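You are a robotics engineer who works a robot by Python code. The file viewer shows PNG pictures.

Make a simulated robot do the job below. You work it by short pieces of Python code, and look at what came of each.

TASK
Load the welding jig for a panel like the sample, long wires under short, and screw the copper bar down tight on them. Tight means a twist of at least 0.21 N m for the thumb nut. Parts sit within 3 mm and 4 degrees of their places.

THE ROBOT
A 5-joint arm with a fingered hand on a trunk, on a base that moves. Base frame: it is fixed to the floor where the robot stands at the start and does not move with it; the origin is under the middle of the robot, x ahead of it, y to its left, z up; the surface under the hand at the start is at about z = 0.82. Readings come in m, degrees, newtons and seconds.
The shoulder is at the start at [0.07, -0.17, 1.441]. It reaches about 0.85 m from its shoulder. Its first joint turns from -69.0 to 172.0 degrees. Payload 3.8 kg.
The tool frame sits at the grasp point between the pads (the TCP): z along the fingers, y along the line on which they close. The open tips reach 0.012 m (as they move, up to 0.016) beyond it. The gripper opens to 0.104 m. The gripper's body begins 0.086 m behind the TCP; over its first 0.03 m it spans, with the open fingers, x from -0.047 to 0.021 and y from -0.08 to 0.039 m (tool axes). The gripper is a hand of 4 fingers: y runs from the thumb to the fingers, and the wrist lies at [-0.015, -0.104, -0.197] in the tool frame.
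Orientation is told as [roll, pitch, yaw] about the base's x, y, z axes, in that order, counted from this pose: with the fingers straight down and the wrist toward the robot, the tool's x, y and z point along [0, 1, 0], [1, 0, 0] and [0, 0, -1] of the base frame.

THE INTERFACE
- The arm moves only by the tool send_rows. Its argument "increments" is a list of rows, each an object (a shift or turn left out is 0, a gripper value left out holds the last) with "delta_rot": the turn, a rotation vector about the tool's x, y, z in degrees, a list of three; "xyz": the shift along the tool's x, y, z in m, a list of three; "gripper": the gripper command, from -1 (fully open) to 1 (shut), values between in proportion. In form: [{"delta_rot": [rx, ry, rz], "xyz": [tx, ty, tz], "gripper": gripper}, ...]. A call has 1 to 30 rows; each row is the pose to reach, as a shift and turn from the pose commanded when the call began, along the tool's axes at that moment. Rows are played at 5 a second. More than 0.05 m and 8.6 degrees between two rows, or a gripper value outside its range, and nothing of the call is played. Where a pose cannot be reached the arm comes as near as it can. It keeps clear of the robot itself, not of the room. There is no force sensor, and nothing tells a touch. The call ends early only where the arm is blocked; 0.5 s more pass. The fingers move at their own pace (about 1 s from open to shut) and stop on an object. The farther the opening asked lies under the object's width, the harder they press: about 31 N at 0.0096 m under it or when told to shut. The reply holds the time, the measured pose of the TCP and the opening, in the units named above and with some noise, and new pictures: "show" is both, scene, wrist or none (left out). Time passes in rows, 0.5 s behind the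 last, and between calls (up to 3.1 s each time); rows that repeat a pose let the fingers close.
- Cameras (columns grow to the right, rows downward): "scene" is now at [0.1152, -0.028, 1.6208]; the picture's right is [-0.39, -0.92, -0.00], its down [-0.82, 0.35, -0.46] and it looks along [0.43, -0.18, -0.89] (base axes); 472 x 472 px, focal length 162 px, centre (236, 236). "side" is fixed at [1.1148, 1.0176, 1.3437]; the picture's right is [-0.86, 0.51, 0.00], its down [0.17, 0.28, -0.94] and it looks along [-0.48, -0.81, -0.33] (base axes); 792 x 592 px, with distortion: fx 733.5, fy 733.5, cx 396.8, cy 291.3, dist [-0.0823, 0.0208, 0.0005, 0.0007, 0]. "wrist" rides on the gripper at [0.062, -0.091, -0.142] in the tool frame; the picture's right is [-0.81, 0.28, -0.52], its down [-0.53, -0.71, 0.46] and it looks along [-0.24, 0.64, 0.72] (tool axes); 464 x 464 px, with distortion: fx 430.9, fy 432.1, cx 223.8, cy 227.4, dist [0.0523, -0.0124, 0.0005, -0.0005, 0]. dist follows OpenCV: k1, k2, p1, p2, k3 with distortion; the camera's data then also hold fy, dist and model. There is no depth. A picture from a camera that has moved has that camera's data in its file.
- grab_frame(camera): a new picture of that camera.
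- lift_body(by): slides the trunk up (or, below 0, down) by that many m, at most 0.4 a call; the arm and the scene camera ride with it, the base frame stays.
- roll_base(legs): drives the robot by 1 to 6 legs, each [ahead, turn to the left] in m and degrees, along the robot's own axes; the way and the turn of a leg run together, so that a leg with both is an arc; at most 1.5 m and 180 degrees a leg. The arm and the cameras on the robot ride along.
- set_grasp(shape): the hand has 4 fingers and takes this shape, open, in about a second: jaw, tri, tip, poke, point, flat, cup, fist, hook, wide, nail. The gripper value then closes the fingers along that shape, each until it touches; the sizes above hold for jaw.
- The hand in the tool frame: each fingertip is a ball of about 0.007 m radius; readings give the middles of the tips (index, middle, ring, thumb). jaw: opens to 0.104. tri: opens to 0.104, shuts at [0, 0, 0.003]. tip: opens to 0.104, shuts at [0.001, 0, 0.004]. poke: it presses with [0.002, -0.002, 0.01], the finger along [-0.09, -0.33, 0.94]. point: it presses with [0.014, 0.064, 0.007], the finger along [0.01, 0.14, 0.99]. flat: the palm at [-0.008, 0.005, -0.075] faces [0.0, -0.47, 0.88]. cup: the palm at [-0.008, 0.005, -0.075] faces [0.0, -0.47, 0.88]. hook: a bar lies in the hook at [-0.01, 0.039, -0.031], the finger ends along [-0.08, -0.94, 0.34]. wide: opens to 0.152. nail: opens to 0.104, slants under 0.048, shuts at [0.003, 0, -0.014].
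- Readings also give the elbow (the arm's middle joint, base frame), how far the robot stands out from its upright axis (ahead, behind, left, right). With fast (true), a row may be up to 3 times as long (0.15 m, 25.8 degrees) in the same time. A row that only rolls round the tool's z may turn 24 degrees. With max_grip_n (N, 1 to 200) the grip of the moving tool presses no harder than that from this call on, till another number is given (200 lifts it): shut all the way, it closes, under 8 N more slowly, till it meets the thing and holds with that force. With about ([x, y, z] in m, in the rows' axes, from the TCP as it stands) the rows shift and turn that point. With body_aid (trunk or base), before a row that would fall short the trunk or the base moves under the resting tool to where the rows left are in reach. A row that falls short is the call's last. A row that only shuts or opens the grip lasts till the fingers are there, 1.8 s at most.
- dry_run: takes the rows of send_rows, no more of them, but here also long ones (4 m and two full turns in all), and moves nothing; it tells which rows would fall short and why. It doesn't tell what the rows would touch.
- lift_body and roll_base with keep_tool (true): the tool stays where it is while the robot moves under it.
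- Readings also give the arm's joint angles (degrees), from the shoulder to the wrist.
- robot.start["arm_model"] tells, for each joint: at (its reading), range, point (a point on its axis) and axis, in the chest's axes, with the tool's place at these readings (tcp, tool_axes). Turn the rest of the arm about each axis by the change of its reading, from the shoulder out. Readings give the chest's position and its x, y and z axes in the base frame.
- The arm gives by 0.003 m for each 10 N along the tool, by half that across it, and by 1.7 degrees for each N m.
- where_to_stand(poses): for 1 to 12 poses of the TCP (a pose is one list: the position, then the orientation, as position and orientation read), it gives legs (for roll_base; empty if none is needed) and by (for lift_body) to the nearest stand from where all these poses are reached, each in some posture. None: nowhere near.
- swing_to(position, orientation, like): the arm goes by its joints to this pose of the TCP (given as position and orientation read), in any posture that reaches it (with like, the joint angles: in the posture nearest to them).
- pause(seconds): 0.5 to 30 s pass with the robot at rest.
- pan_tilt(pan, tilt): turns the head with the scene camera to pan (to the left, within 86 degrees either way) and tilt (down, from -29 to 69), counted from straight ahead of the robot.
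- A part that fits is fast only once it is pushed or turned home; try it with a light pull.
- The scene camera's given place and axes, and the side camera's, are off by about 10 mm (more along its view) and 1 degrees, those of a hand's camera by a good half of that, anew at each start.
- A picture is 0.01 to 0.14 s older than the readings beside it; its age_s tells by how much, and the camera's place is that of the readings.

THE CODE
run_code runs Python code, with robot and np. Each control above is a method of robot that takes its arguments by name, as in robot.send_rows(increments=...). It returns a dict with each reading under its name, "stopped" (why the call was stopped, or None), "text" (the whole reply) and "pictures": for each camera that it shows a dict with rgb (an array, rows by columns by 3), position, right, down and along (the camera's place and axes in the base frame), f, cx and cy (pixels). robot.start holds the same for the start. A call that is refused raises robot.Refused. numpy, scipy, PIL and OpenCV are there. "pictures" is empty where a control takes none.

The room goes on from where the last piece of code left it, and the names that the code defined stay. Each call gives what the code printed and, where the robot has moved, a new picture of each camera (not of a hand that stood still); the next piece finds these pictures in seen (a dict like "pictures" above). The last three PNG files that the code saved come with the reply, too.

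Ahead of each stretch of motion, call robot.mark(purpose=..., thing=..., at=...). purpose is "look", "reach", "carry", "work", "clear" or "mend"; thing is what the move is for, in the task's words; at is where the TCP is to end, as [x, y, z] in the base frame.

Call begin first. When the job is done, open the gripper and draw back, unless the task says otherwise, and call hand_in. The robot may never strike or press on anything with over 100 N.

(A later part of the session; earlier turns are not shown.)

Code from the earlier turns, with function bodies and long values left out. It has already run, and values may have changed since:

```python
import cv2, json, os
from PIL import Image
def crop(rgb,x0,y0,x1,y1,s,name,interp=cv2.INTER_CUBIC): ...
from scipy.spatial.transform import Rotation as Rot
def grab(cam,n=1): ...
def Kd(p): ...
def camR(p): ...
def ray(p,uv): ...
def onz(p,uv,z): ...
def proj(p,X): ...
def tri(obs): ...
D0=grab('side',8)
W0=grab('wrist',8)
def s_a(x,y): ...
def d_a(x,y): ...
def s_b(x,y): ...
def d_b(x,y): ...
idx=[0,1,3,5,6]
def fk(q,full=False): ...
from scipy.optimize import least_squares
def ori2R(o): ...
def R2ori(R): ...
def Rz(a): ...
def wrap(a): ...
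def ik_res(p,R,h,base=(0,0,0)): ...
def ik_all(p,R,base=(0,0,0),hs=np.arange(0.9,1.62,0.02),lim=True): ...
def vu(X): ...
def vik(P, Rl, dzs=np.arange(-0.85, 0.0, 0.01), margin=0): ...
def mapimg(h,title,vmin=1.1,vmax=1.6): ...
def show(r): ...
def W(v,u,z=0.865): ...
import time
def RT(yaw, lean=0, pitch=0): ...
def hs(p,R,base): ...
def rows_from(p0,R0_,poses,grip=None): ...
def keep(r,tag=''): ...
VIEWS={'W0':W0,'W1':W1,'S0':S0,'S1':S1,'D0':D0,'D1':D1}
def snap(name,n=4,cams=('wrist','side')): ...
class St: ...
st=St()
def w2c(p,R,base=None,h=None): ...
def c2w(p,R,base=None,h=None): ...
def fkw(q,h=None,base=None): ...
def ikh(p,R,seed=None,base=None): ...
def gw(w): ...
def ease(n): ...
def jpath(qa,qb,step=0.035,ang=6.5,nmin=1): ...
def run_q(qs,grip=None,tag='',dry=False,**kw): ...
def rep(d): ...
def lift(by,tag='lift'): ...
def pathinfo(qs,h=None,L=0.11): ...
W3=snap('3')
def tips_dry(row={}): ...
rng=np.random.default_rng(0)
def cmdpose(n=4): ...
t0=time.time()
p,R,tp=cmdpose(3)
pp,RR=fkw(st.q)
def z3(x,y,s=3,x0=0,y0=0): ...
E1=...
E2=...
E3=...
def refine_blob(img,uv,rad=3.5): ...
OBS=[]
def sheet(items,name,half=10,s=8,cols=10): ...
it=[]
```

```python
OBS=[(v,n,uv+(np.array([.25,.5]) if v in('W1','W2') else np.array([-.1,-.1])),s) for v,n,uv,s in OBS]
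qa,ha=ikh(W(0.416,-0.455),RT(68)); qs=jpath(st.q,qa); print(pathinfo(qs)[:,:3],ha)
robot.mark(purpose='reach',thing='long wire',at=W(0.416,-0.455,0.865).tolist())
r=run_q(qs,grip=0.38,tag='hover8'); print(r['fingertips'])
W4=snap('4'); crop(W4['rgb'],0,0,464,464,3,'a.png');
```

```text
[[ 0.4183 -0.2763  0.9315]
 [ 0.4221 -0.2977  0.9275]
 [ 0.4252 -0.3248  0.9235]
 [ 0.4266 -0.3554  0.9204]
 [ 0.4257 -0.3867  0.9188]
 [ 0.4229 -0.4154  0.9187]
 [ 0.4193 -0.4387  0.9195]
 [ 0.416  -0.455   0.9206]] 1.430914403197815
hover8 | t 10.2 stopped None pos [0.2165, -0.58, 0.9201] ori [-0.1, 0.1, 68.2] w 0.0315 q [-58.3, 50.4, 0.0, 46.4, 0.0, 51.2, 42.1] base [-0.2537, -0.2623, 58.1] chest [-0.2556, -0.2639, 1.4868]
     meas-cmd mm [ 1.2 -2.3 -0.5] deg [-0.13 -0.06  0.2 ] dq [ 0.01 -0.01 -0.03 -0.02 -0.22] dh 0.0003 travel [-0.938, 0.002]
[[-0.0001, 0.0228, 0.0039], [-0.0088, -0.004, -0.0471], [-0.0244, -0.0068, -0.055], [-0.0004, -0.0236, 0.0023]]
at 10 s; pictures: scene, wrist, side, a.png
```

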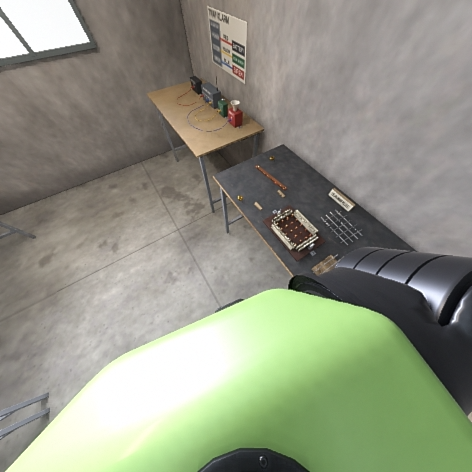

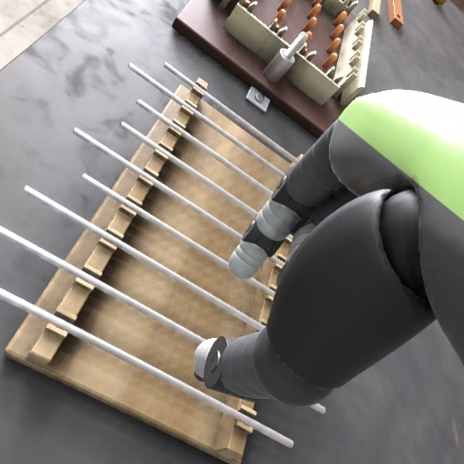

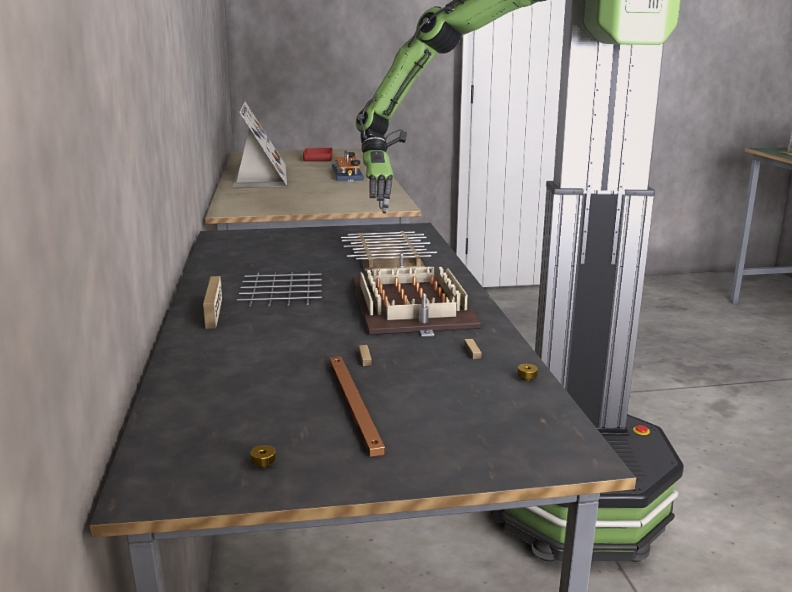

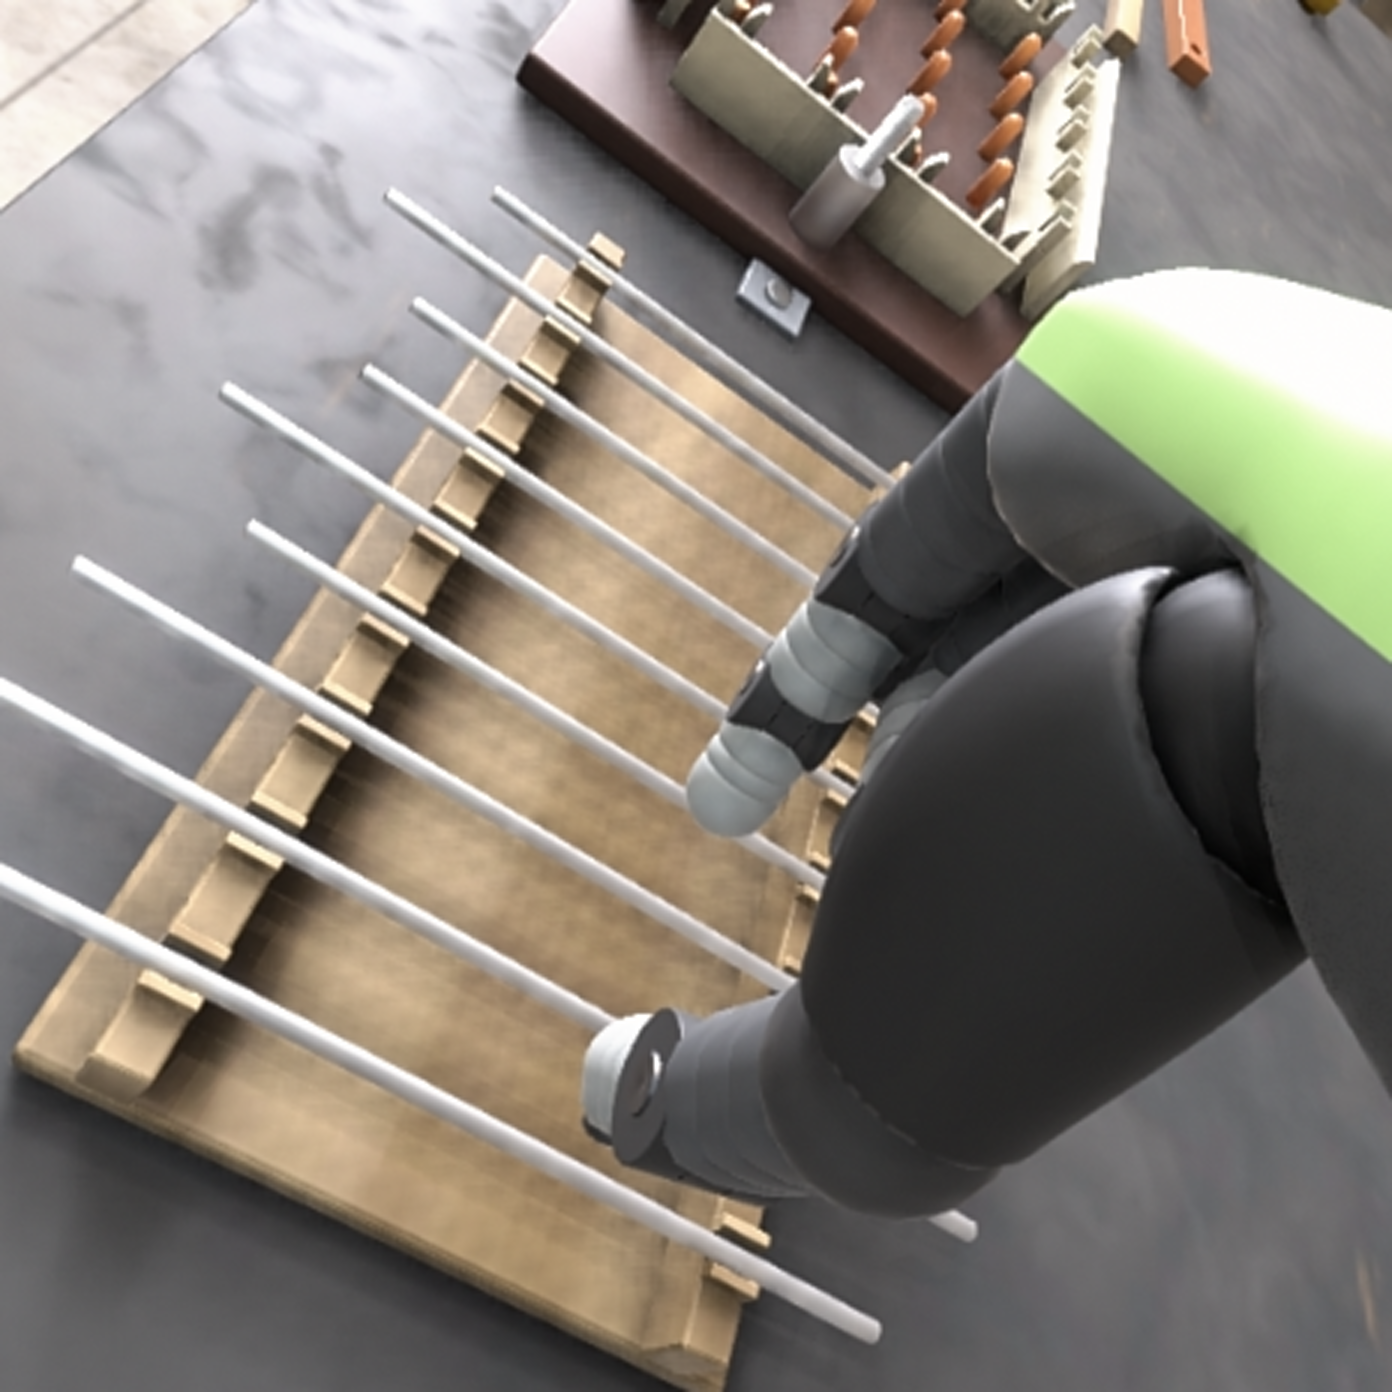

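```python
def gridcrop(img,cx,cy,half,s,lab='',step=5):
    x0,y0=int(round(cx))-half,int(round(cy))-half
    M=np.array([[1/s,0,x0+.5/s-.5],[0,1/s,y0+.5/s-.5]]); t=cv2.warpAffine(img,M,(2*half*s,2*half*s),flags=cv2.INTER_LANCZOS4|cv2.WARP_INVERSE_MAP)
    for x in range(x0,x0+2*half):
        if x%step==0:
            c=int((x-x0+.5)*s); cv2.line(t,(c,0),(c,6),(255,255,0),1)
            if x%(2*step)==0: cv2.putText(t,str(x),(c-12,18),0,.38,(255,255,0),1)
            for y in range(y0,y0+2*half):
                if y%step==0: cv2.circle(t,(c,int((y-y0+.5)*s)),1,(255,0,0),-1)
    for y in range(y0,y0+2*half):
        if y%(2*step)==0: cv2.putText(t,str(y),(0,int((y-y0+.5)*s)+4),0,.38,(255,255,0),1)
    cv2.putText(t,lab,(30,t.shape[0]-6),0,.5,(0,255,255),1); return t
def tile(ts,name,cols=4):
    ts=list(ts)
    while len(ts)%cols: ts.append(np.zeros_like(ts[0]))
    Image.fromarray(np.vstack([np.hstack(ts[i:i+cols]) for i in range(0,len(ts),cols)])).save(name)
Vw=VIEWS
tile([gridcrop(Vw['W0']['rgb'],252,200,25,8,'W0'),gridcrop(Vw['W2']['rgb'],262,206,25,8,'W2'),gridcrop(Vw['W3']['rgb'],235,284,25,8,'W3'),gridcrop(Vw['W4']['rgb'],243,263,25,8,'W4'),
      gridcrop(Vw['D0']['rgb'],328,192,10,20,'D0'),gridcrop(Vw['D0']['rgb'],375,190,10,20,'D0 thumb'),gridcrop(Vw['D1']['rgb'],415,224,10,20,'D1'),gridcrop(Vw['D2']['rgb'],416,202,10,20,'D2'),
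      gridcrop(Vw['D3']['rgb'],396,219,10,20,'D3'),gridcrop(Vw['D4']['rgb'],385,208,10,20,'D4'),gridcrop(Vw['D0']['rgb'],424,299,10,20,'studL'),gridcrop(Vw['D0']['rgb'],402,259,10,20,'studR')],'a.png')
tile([gridcrop(Vw['W1']['rgb'],210,144,20,10,'W1 studL'),gridcrop(Vw['W2']['rgb'],186,172,20,10,'W2 studL'),gridcrop(Vw['W3']['rgb'],298,24,20,10,'W3 studL'),gridcrop(Vw['W3']['rgb'],236,190,20,10,'W3 studR'),
      gridcrop(Vw['W4']['rgb'],294,43,20,10,'W4 studR'),gridcrop(Vw['W3']['rgb'],188,256,20,10,'W3 tab'),gridcrop(Vw['W4']['rgb'],258,99,20,10,'W4 tab'),gridcrop(Vw['W3']['rgb'],385,82,10,20,'W3 barR'),
      gridcrop(Vw['W4']['rgb'],397,18,10,20,'W4 barR'),gridcrop(Vw['W1']['rgb'],310,24,10,20,'W1 barL'),gridcrop(Vw['W2']['rgb'],292,46,10,20,'W2 barL'),gridcrop(Vw['W2']['rgb'],116,10,20,10,'W2 nut')],'b.png')
```

```text
at 10 s; pictures: a.png, b.png
```

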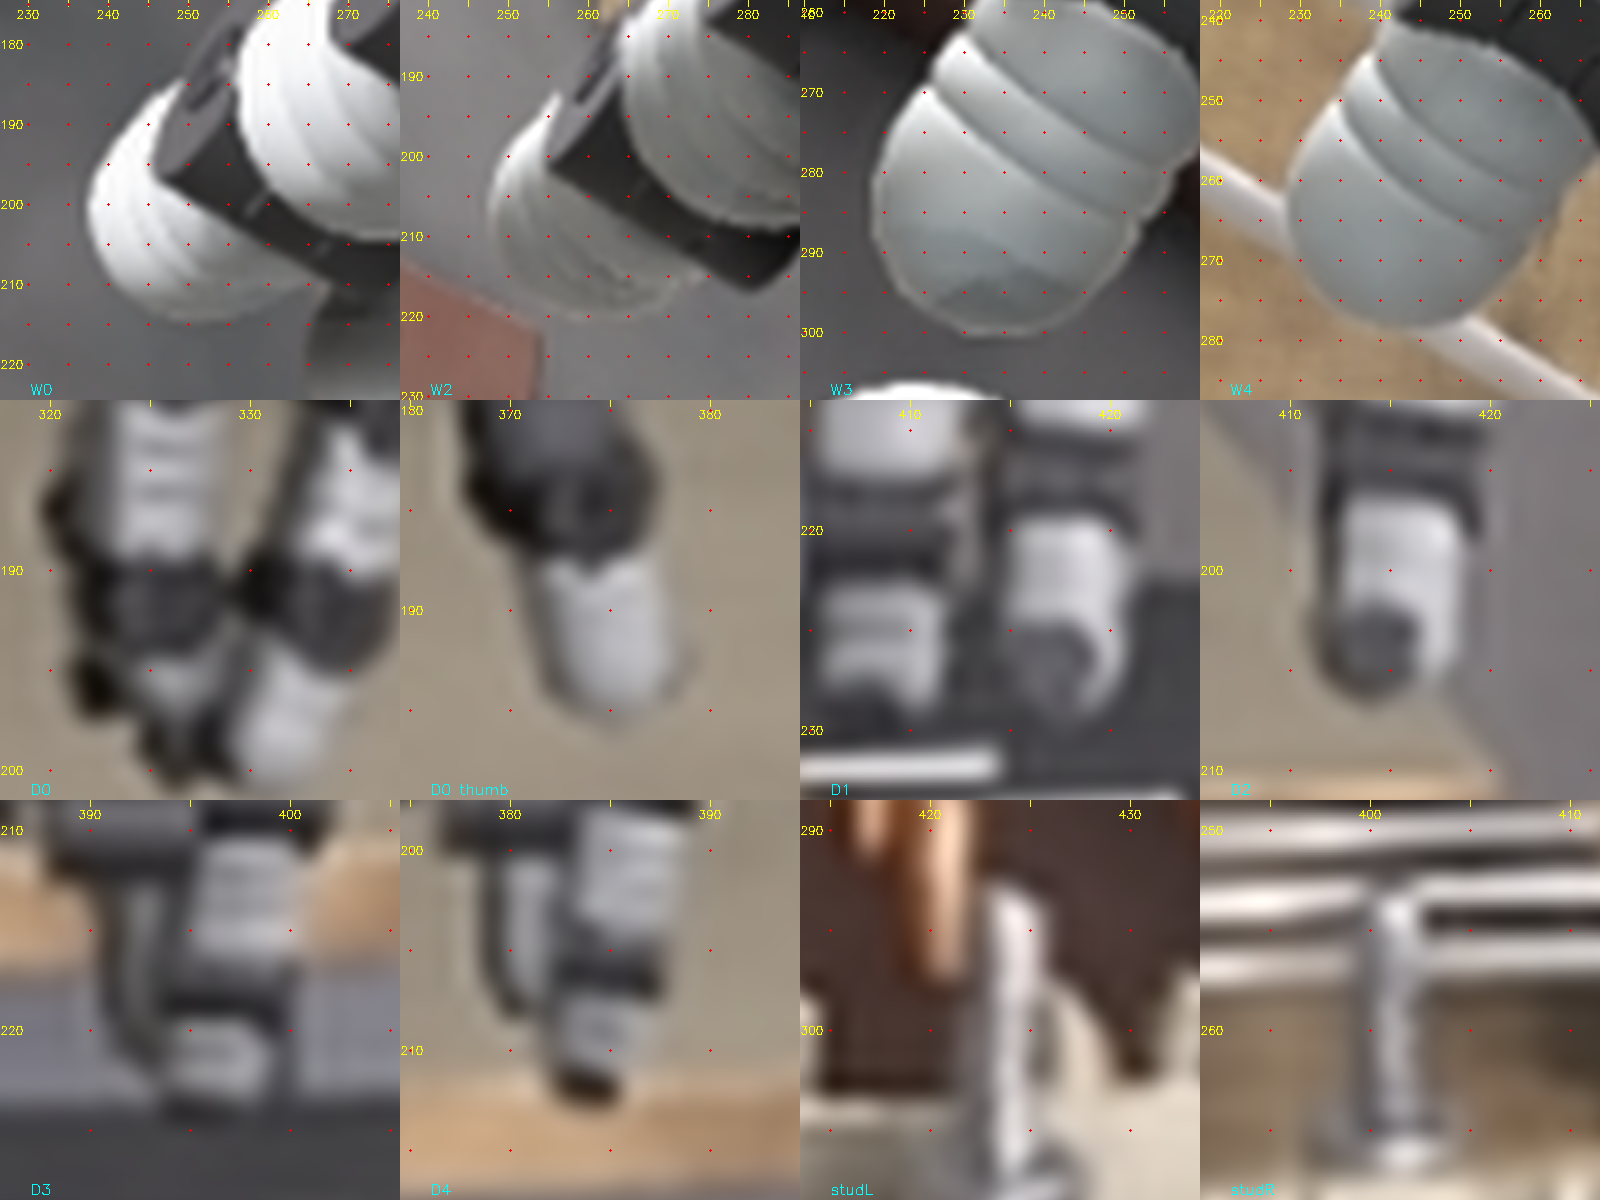

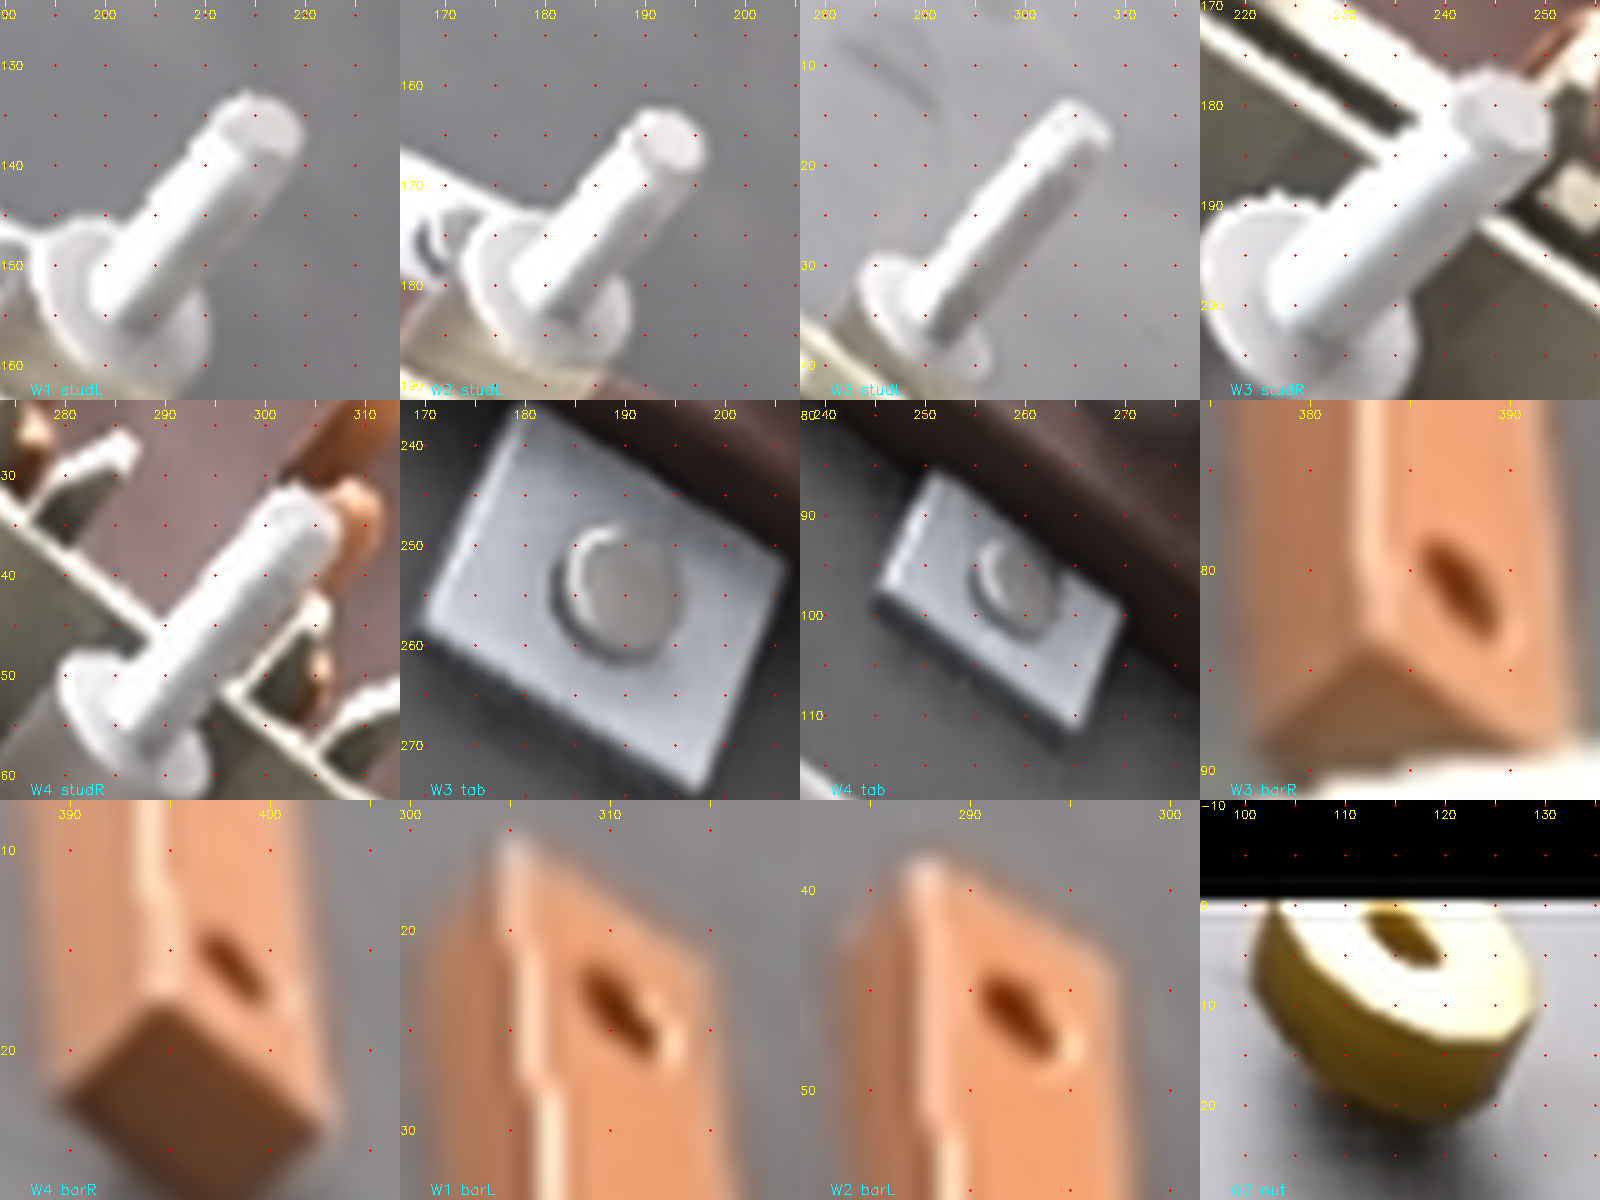

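```python
def toolread(d): return np.array(d['position']),ori2R(d['orientation'])
def toolfk(d):
    p,R=fk(np.array(d['joint angles'])[idx]); C=np.array(d['chest axes']).T; return C@p+np.array(d['chest position']),C@R
for n in['W0','W1','W2','W3','W4']:
    v=VIEWS[n]
    for f in(toolread,toolfk):
        p,R=f(v['st']); print(n,f.__name__,R.T@(v['position']-p),np.degrees(Rot.from_matrix(R.T@camR(v)).as_rotvec()))
```

```text
W0 toolread [ 0.0606 -0.0912 -0.143 ] [-33.4185  48.2885 142.6589]
W0 toolfk [ 0.0617 -0.0909 -0.1429] [-33.3325  48.1588 142.6032]
W1 toolread [ 0.0623 -0.0893 -0.1419] [-33.2334  48.4519 142.5576]
W1 toolfk [ 0.0615 -0.0908 -0.1407] [-33.3794  48.3391 142.4093]
W2 toolread [ 0.0622 -0.0918 -0.1406] [-33.3194  48.2537 142.4887]
W2 toolfk [ 0.0626 -0.091  -0.1399] [-33.4134  48.1926 142.458 ]
W3 toolread [ 0.0613 -0.0902 -0.1398] [-33.3367  48.3929 142.5019]
W3 toolfk [ 0.0618 -0.0907 -0.1394] [-33.4614  48.2594 142.6369]
W4 toolread [ 0.0644 -0.0899 -0.1405] [-33.5156  48.2317 142.5096]
W4 toolfk [ 0.0622 -0.0913 -0.1401] [-33.4034  48.148  142.5013]
at 10 s; pictures: none, as the robot has not moved
```

```python
MC_p=np.array([0.062,-0.0908,-0.1412]); MC_R=Rot.from_rotvec(np.radians([-33.38,48.27,142.53])).as_matrix()
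def toolcam(v): R=camR(v)@MC_R.T; return v['position']-R@MC_p,R
def toolavg(v):
    L=[toolread(v['st']),toolfk(v['st'])]+([toolcam(v)] if v['f']==430.9 else [])
    return np.mean([l[0] for l in L],0),Rot.from_matrix([l[1] for l in L]).mean().as_matrix()
def add(v,n,uv,s=0.4): OBS.append((v,n,np.array(uv,float),s))
OBS=[o for o in OBS if o[1][0]=='e']
for v,n,uv in [('W1','studL',(215.2,136.0)),('W2','studL',(192.3,165.5)),('W3','studL',(305.4,15.9)),('W3','studR',(245.6,180.6)),('W4','studR',(304.1,34.0)),('D0','studL',(424.0,293.6)),('D0','studR',(401.2,253.2)),
 ('W1','shL',(201.6,153.6)),('W2','shL',(180.3,180.0)),('W3','shL',(290.0,35.2)),('W3','shR',(226.3,199.5)),('W4','shR',(287.0,54.7)),
 ('W3','tab1',(170.0,258.0)),('W3','tab2',(197.0,274.8)),('W4','tab1',(245.0,97.5)),('W4','tab2',(265.3,111.5)),('W3','tab3',(190.0,254.2)),('W4','tab3',(259.4,96.7)),
 ('W3','barR',(387.5,81.0)),('W4','barR',(398.2,16.1)),('W1','barL',(310.8,24.2)),('W2','barL',(292.8,46.4)),('D0','barL',d_a(738,929)),('D0','barR',d_a(587,601)),
 ('W2','nutN',(115.8,3.2)),('D0','nutN',d_a(1351,631)),('D0','nutF',d_a(291,967)),('W1','nutF',z3(1134,191)),('W2','nutF',z3(1075,249)),('W3','nutF',z3(1321,130))]: add(v,n,uv,0.5)
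for v,n,uv in [('W1','pNL',z3(258,313)),('W2','pNL',z3(222,406)),('D0','pNL',d_b(1360,922)),('W3','pNR',z3(205,472)),('W4','pNR',z3(527,52)),('W2','pFL',z3(763,668)),('D0','pFL',d_b(350,978))]: add(v,n,uv,0.9)
for k,xy in enumerate([(495,190),(388,193),(414,302),(365,370),(223,390),(250,524),(76,564)]): add('W4','wn%d'%(k+1),z3(*xy),.6)
add('W4','wf8',z3(972,1232),.6); add('W4','wf9',z3(876,1334),.6); add('W3','wn1',z3(62,793),.6); add('W3','wf1',z3(852,1223),.6)
for k,xy in enumerate([(236,348),(152,324),(216,291),(206,264),(124,237),(188,209),(108,185),(99,157),(161,132)]): add('D0','wf%d'%(k+1),d_b(*xy),.5)
for k,xy in enumerate([(912,323),(963,290),(871,265),(851,238),(902,207),(817,184),(871,156),(847,130),(764,109)]): add('D0','wn%d'%(k+1),d_b(*xy),.5)
for (i,j),xy in {(3,0):(436,522),(2,0):(597,514),(1,0):(758,505),(0,0):(917,497),(3,1):(457,574),(2,1):(624,568),(1,1):(791,561),(0,1):(951,549),(3,2):(481,626),(2,2):(652,618),(1,2):(820,610),(0,2):(986,603),(2,3):(681,674),(0,3):(1021,659)}.items(): add('D0','e%d%d'%(i,j),d_b(xy[0],xy[1]+3),.6)
TIPW=[((0.0057,0.0575,0.0029),(251.0,200.9)),((-0.0002,0.0584,0.0027),(261.0,206.8)),((0.002,0.007,0.001),(234.4,284.5)),((-0.0001,0.0228,0.0039),(243.5,263.5))]
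TIPD=[('W0',(0,-0.0591,0.0017),(374.8,192.6)),('W0',(0.0057,0.0575,0.0029),(331.6,197.8)),('W1',(0.0057,0.0575,0.0029),(417.7,226.2)),('W2',(-0.0002,0.0584,0.0027),(414.8,203.4)),('W3',(0.002,0.007,0.001),(396.3,221.7)),('W4',(-0.0001,0.0228,0.0039),(384.6,209.9))]
def rv(x): return Rot.from_rotvec(np.radians(x)).as_matrix()
def mkcam(v,p,R): c={k:v[k] for k in('f','cx','cy','fy','dist','rgb') if k in v}; c.update(position=p,right=R[:,0],down=R[:,1],along=R[:,2]); return c
def fproj(c,X):
    x=(np.array(X,float).reshape(-1,3)-c['position'])@np.array([c['right'],c['down'],c['along']]).T; a=x[:,0]/x[:,2]; b=x[:,1]/x[:,2]
    k1,k2,p1,p2,k3=c.get('dist',np.zeros(5)); r2=a*a+b*b; d=1+k1*r2+k2*r2*r2
    return np.c_[c['f']*(a*d+2*p1*a*b+p2*(r2+2*a*a))+c['cx'],c.get('fy',c['f'])*(b*d+p1*(r2+2*b*b)+2*p2*a*b)+c['cy']]
CAL={}
def BA(verbose=True):
    wv=sorted({o[0] for o in OBS if o[0][0]=='W'}|{t[0] for t in TIPD}); T0={n:toolavg(VIEWS[n]) for n in wv}
    names=sorted({o[1] for o in OBS if o[1][0]!='e'})
    X0=[]
    for n in names:
        ob=[(VIEWS[o[0]],o[2]) for o in OBS if o[1]==n]
        X0.append(onz(ob[0][0],ob[0][1],0.862)[0] if n[0]=='w' or len(ob)<2 else tri(ob)[0])
    x0=np.r_[np.zeros(12),0.3767,-0.178,0.865,-22,0.04,0.04,0.862,np.zeros(6*len(wv)),np.ravel(X0)]
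    def unpack(x):
        mp=MC_p+x[0:3]*1e-3; mR=rv(x[3:6])@MC_R
        cams={'D0':mkcam(D0,D0['position']+x[6:9]*1e-3,rv(x[9:12])@camR(D0))}; T={}
        for k,n in enumerate(wv):
            e=x[19+6*k:25+6*k]; p=T0[n][0]+e[:3]*1e-3; R=rv(e[3:])@T0[n][1]; T[n]=(p,R); cams[n]=mkcam(VIEWS[n],p+R@mp,R@mR)
        pt={n:x[19+6*len(wv)+3*k:22+6*len(wv)+3*k] for k,n in enumerate(names)}
        Rj=Rz(x[15])
        for i in range(4):
            for j in range(5): pt['e%d%d'%(i,j)]=x[12:15]+Rj@np.array([(i-1.5)*x[16],(j-2)*x[17],0])
        return mp,mR,cams,T,pt
    byv={}
    for o in OBS: byv.setdefault(o[0],[]).append(o)
    def f(x,det=False):
        mp,mR,cams,T,pt=unpack(x); r=[]; dd={}
        for v,ol in byv.items():
            e=fproj(cams[v],[pt[o[1]] for o in ol])-np.array([o[2] for o in ol]); r.append((e/np.array([o[3] for o in ol])[:,None]).ravel()); dd[v]=[(o[1],np.round(k,1)) for o,k in zip(ol,e)]
        e=fproj(mkcam(W0,mp,mR),[t[0] for t in TIPW])-np.array([t[1] for t in TIPW]); r.append(e.ravel()/1.3); dd['tipw']=e
        e=fproj(cams['D0'],[T[n][0]+T[n][1]@np.array(t) for n,t,uv in TIPD])-np.array([t[2] for t in TIPD]); r.append(e.ravel()/0.6); dd['tipd']=e
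        r+= [x[0:3]/5,x[3:6]/0.6,x[6:9]/10,x[9:12]/1.0,[(x[16]-x[17])/0.0002]]
        for k,n in enumerate(wv):
            e=x[19+6*k:25+6*k]; s=3 if n=='W0' else (2 if n=='W1' else 1); r+=[e[:3]/np.array([.5*s,.5*s,.5]),e[3:]/np.array([.06,.06,.06*s])]
        r.append([(pt[n][2]-x[18])/0.0003 for n in names if n[0]=='w'])
        if det: return dd
        return np.concatenate(r)
    s=least_squares(f,x0,x_scale=np.r_[np.ones(12),1e-3,1e-3,1e-3,.1,1e-4,1e-4,1e-3,np.ones(6*len(wv)),np.full(3*len(names),1e-3)])
    x=s.x; mp,mR,cams,T,pt=unpack(x); sd=np.sqrt(np.diag(np.linalg.pinv(s.jac.T@s.jac)))
    CAL.update(mp=mp,mR=mR,cams=cams,T=T,pt=pt,jig=x[12:18],zw=x[18],x=x)
    if verbose:
        print('chi2',2*s.cost,len(s.fun)-len(x)); print('wrist',x[:6],sd[:6]); print('side',x[6:12],sd[6:12]); print('jig',x[12:19],sd[12:19])
        for k,n in enumerate(wv): print(n,x[19+6*k:25+6*k])
        dd=f(x,True); print(dd['tipw'].ravel(),dd['tipd'].ravel())
        for v in byv: print(v,'rms',np.sqrt(np.mean([k[1]**2 for k in dd[v]])),[k for k in dd[v] if np.abs(k[1]).max()>1])
BA()
def J(X): return (np.array(X).reshape(-1,3)-CAL['jig'][:3])@Rz(CAL['jig'][3])*1000
for n,X in CAL['pt'].items():
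    if n[0]!='e': print(n,X,np.round(J(X)[0],1))
```

```text
chi2 66.00453639126859 204
wrist [ 0.7101 -1.6882  0.3554  0.4598  0.141   0.2327] [0.6051 0.6788 0.7751 0.0962 0.1082 0.1139]
side [ -3.7158  -1.7085 -10.3657   0.3231   0.2447   0.4216] [4.035  4.3195 3.0543 0.1185 0.161  0.1126]
jig [  0.3797  -0.1702   0.8515 -21.5236   0.0381   0.038    0.8473] [0.0007 0.0007 0.0007 0.1213 0.0001 0.0001 0.0007]
W0 [ 0.1303 -0.6346  0.2488  0.0003 -0.0036  0.0005]
W1 [-0.7759  0.206   0.164  -0.0192  0.0189  0.0134]
W2 [ 0.1036  0.0762 -0.0289 -0.0015  0.0122 -0.0103]
W3 [ 0.3088 -0.1599 -0.3619  0.0093 -0.0154  0.0274]
W4 [-0.2237  0.107   0.0039  0.0102 -0.0079 -0.0174]
[ 0.7903  0.4807  0.8026 -0.447  -1.0816  1.1776 -0.682  -1.5403] [ 0.2431  0.0025 -0.0801  0.8324 -0.5934  0.0533  0.0915  0.147   0.0095 -1.1398 -0.1144  0.1372]
W1 rms 0.19148542155126763 []
W2 rms 0.14142135623730953 []
W3 rms 0.2345207879911715 []
W4 rms 0.1571225636247067 []
D0 rms 0.22079402165819617 []
barL [0.711  0.278  0.8299] [143.7 538.6 -21.6]
barR [0.642  0.0257 0.8309] [172.1 278.5 -20.5]
nutF [0.8499 0.2378 0.8355] [287.7 552.1 -16. ]
nutN [0.3976 0.2117 0.8369] [-123.5  361.9  -14.5]
pFL [ 0.532  -0.0704  0.8308] [105.  148.7 -20.6]
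pNL [0.338  0.006  0.8312] [-103.4  148.6  -20.3]
pNR [ 0.2282 -0.2719  0.8319] [-103.7 -150.1  -19.5]
shL [ 0.4278 -0.0487  0.8601] [  0.1 130.7   8.7]
shR [ 0.3324 -0.2911  0.8611] [   0.3 -129.8    9.6]
studL [ 0.4275 -0.0487  0.8856] [ -0.1 130.6  34.1]
studR [ 0.332  -0.2915  0.8865] [   0.1 -130.3   35. ]
tab1 [ 0.307  -0.3253  0.8227] [ -10.8 -170.9  -28.8]
tab2 [ 0.3276 -0.3353  0.8249] [  12.  -172.7  -26.6]
tab3 [ 0.3205 -0.3217  0.8275] [   0.5 -162.6  -23.9]
wf1 [ 0.3747 -0.4238  0.8473] [  88.4 -237.7   -4.2]
wf2 [ 0.3845 -0.4524  0.8473] [ 107.9 -260.8   -4.2]
wf3 [ 0.3562 -0.4714  0.8473] [  88.6 -288.8   -4.2]
wf4 [ 0.3468 -0.4956  0.8473] [  88.7 -314.7   -4.2]
wf5 [ 0.3541 -0.5299  0.8473] [ 108.1 -344.    -4.2]
wf6 [ 0.3263 -0.5466  0.8473] [  88.4 -369.7   -4.2]
wf7 [ 0.3345 -0.5796  0.8473] [ 108.1 -397.4   -4.2]
wf8 [ 0.324  -0.607   0.8473] [ 108.4 -426.7   -4.1]
wf9 [ 0.296  -0.6252  0.8473] [  89.  -454.    -4.2]
wn1 [ 0.2122 -0.3595  0.8473] [ -86.4 -237.5   -4.2]
wn2 [ 0.1843 -0.3767  0.8473] [-106.  -263.8   -4.2]
wn3 [ 0.1926 -0.4089  0.8473] [ -86.5 -290.7   -4.2]
wn4 [ 0.1826 -0.4347  0.8473] [ -86.3 -318.3   -4.2]
wn5 [ 0.1543 -0.4531  0.8473] [-105.9 -345.8   -4.2]
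wn6 [ 0.1631 -0.4837  0.8473] [ -86.5 -371.1   -4.1]
wn7 [ 0.135  -0.5023  0.8473] [-105.8 -398.7   -4.2]
wn8 [ 0.1231 -0.5303  0.8473] [-106.6 -429.2   -4.2]
wn9 [ 0.1315 -0.562   0.8473] [ -87.2 -455.5   -4.2]
at 10 s; pictures: none, as the robot has not moved
```

```python
def JW(x,y,z): return CAL['jig'][:3]+Rz(CAL['jig'][3])@np.array([x,y,z])*1e-3
def rect(c,xr,yr,z,s=6,grid=10,lab=''):
    # plan view: image up = jig +x (away from robot), image left = jig +y
    X,Y=np.meshgrid(np.arange(xr[1],xr[0],-1/s),np.arange(yr[1],yr[0],-1/s),indexing='ij')
    P_=CAL['jig'][:3]+(np.c_[X.ravel(),Y.ravel(),np.full(X.size,z)]*1e-3)@Rz(CAL['jig'][3]).T
    uv=fproj(c,P_).astype(np.float32); im=cv2.remap(c['rgb'],uv[:,0].reshape(X.shape),uv[:,1].reshape(X.shape),cv2.INTER_CUBIC)
    if grid:
        for x in range(int(np.ceil(xr[0]/grid))*grid,int(xr[1])+1,grid):
            for y in range(int(np.ceil(yr[0]/grid))*grid,int(yr[1])+1,grid): cv2.circle(im,(int(round((yr[1]-y)*s)),int(round((xr[1]-x)*s))),1,(255,0,0),-1)
            cv2.putText(im,str(x),(0,int((xr[1]-x)*s)+4),0,.35,(0,255,255),1)
        for y in range(int(np.ceil(yr[0]/grid))*grid,int(yr[1])+1,grid): cv2.putText(im,str(y),(int((yr[1]-y)*s)-10,10),0,.35,(0,255,255),1)
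    cv2.putText(im,lab,(30,im.shape[0]-6),0,.5,(0,255,0),1)
    return im
def vsec(c,axis,val,r,zr,s=8,grid=5,lab=''):
    # vertical plane jig[axis]=val
    Z,A=np.meshgrid(np.arange(zr[1],zr[0],-1/s),np.arange(r[0],r[1],1/s),indexing='ij')
    Pj=np.c_[np.full(A.size,val),A.ravel(),Z.ravel()] if axis==0 else np.c_[A.ravel(),np.full(A.size,val),Z.ravel()]
    uv=fproj(c,CAL['jig'][:3]+(Pj*1e-3)@Rz(CAL['jig'][3]).T).astype(np.float32); im=cv2.remap(c['rgb'],uv[:,0].reshape(A.shape),uv[:,1].reshape(A.shape),cv2.INTER_CUBIC)
    for z in range(int(np.ceil(zr[0]/grid))*grid,int(zr[1])+1,grid):
        for a in range(int(np.ceil(r[0]/grid))*grid,int(r[1])+1,grid):
            cv2.circle(im,(int(round((a-r[0])*s)),int(round((zr[1]-z)*s))),1,(255,0,0),-1)
            if a%10==0: cv2.putText(im,str(a),(int((a-r[0])*s)-10,10),0,.35,(0,255,255),1)
        cv2.putText(im,str(z),(0,int((zr[1]-z)*s)+4),0,.35,(0,255,255),1)
    cv2.putText(im,lab,(30,im.shape[0]-6),0,.5,(0,255,0),1)
    return im
C=CAL['cams']
Image.fromarray(rect(C['W1'],(-105,105),(-135,135),0,s=6)).save('a.png')
tile([vsec(C[n],1,89,(-100,100),(-25,20),lab=n+' y=89') for n in('W1','W2','W3')]+[vsec(C['D0'],1,114,(-100,100),(-25,20),lab='D0 y=114')],'b.png',1)
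tile([vsec(C[n],1,-114,(-100,100),(-25,20),lab=n+' y=-114') for n in('W3','W4')]+[vsec(C['D0'],1,86,(-100,100),(-25,20),lab='D0 y=86'),vsec(C['W3'],1,-86,(-100,100),(-25,20),lab='W3 y=-86')],'c.png',1)
```

```text
at 10 s; pictures: a.png, b.png, c.png
```

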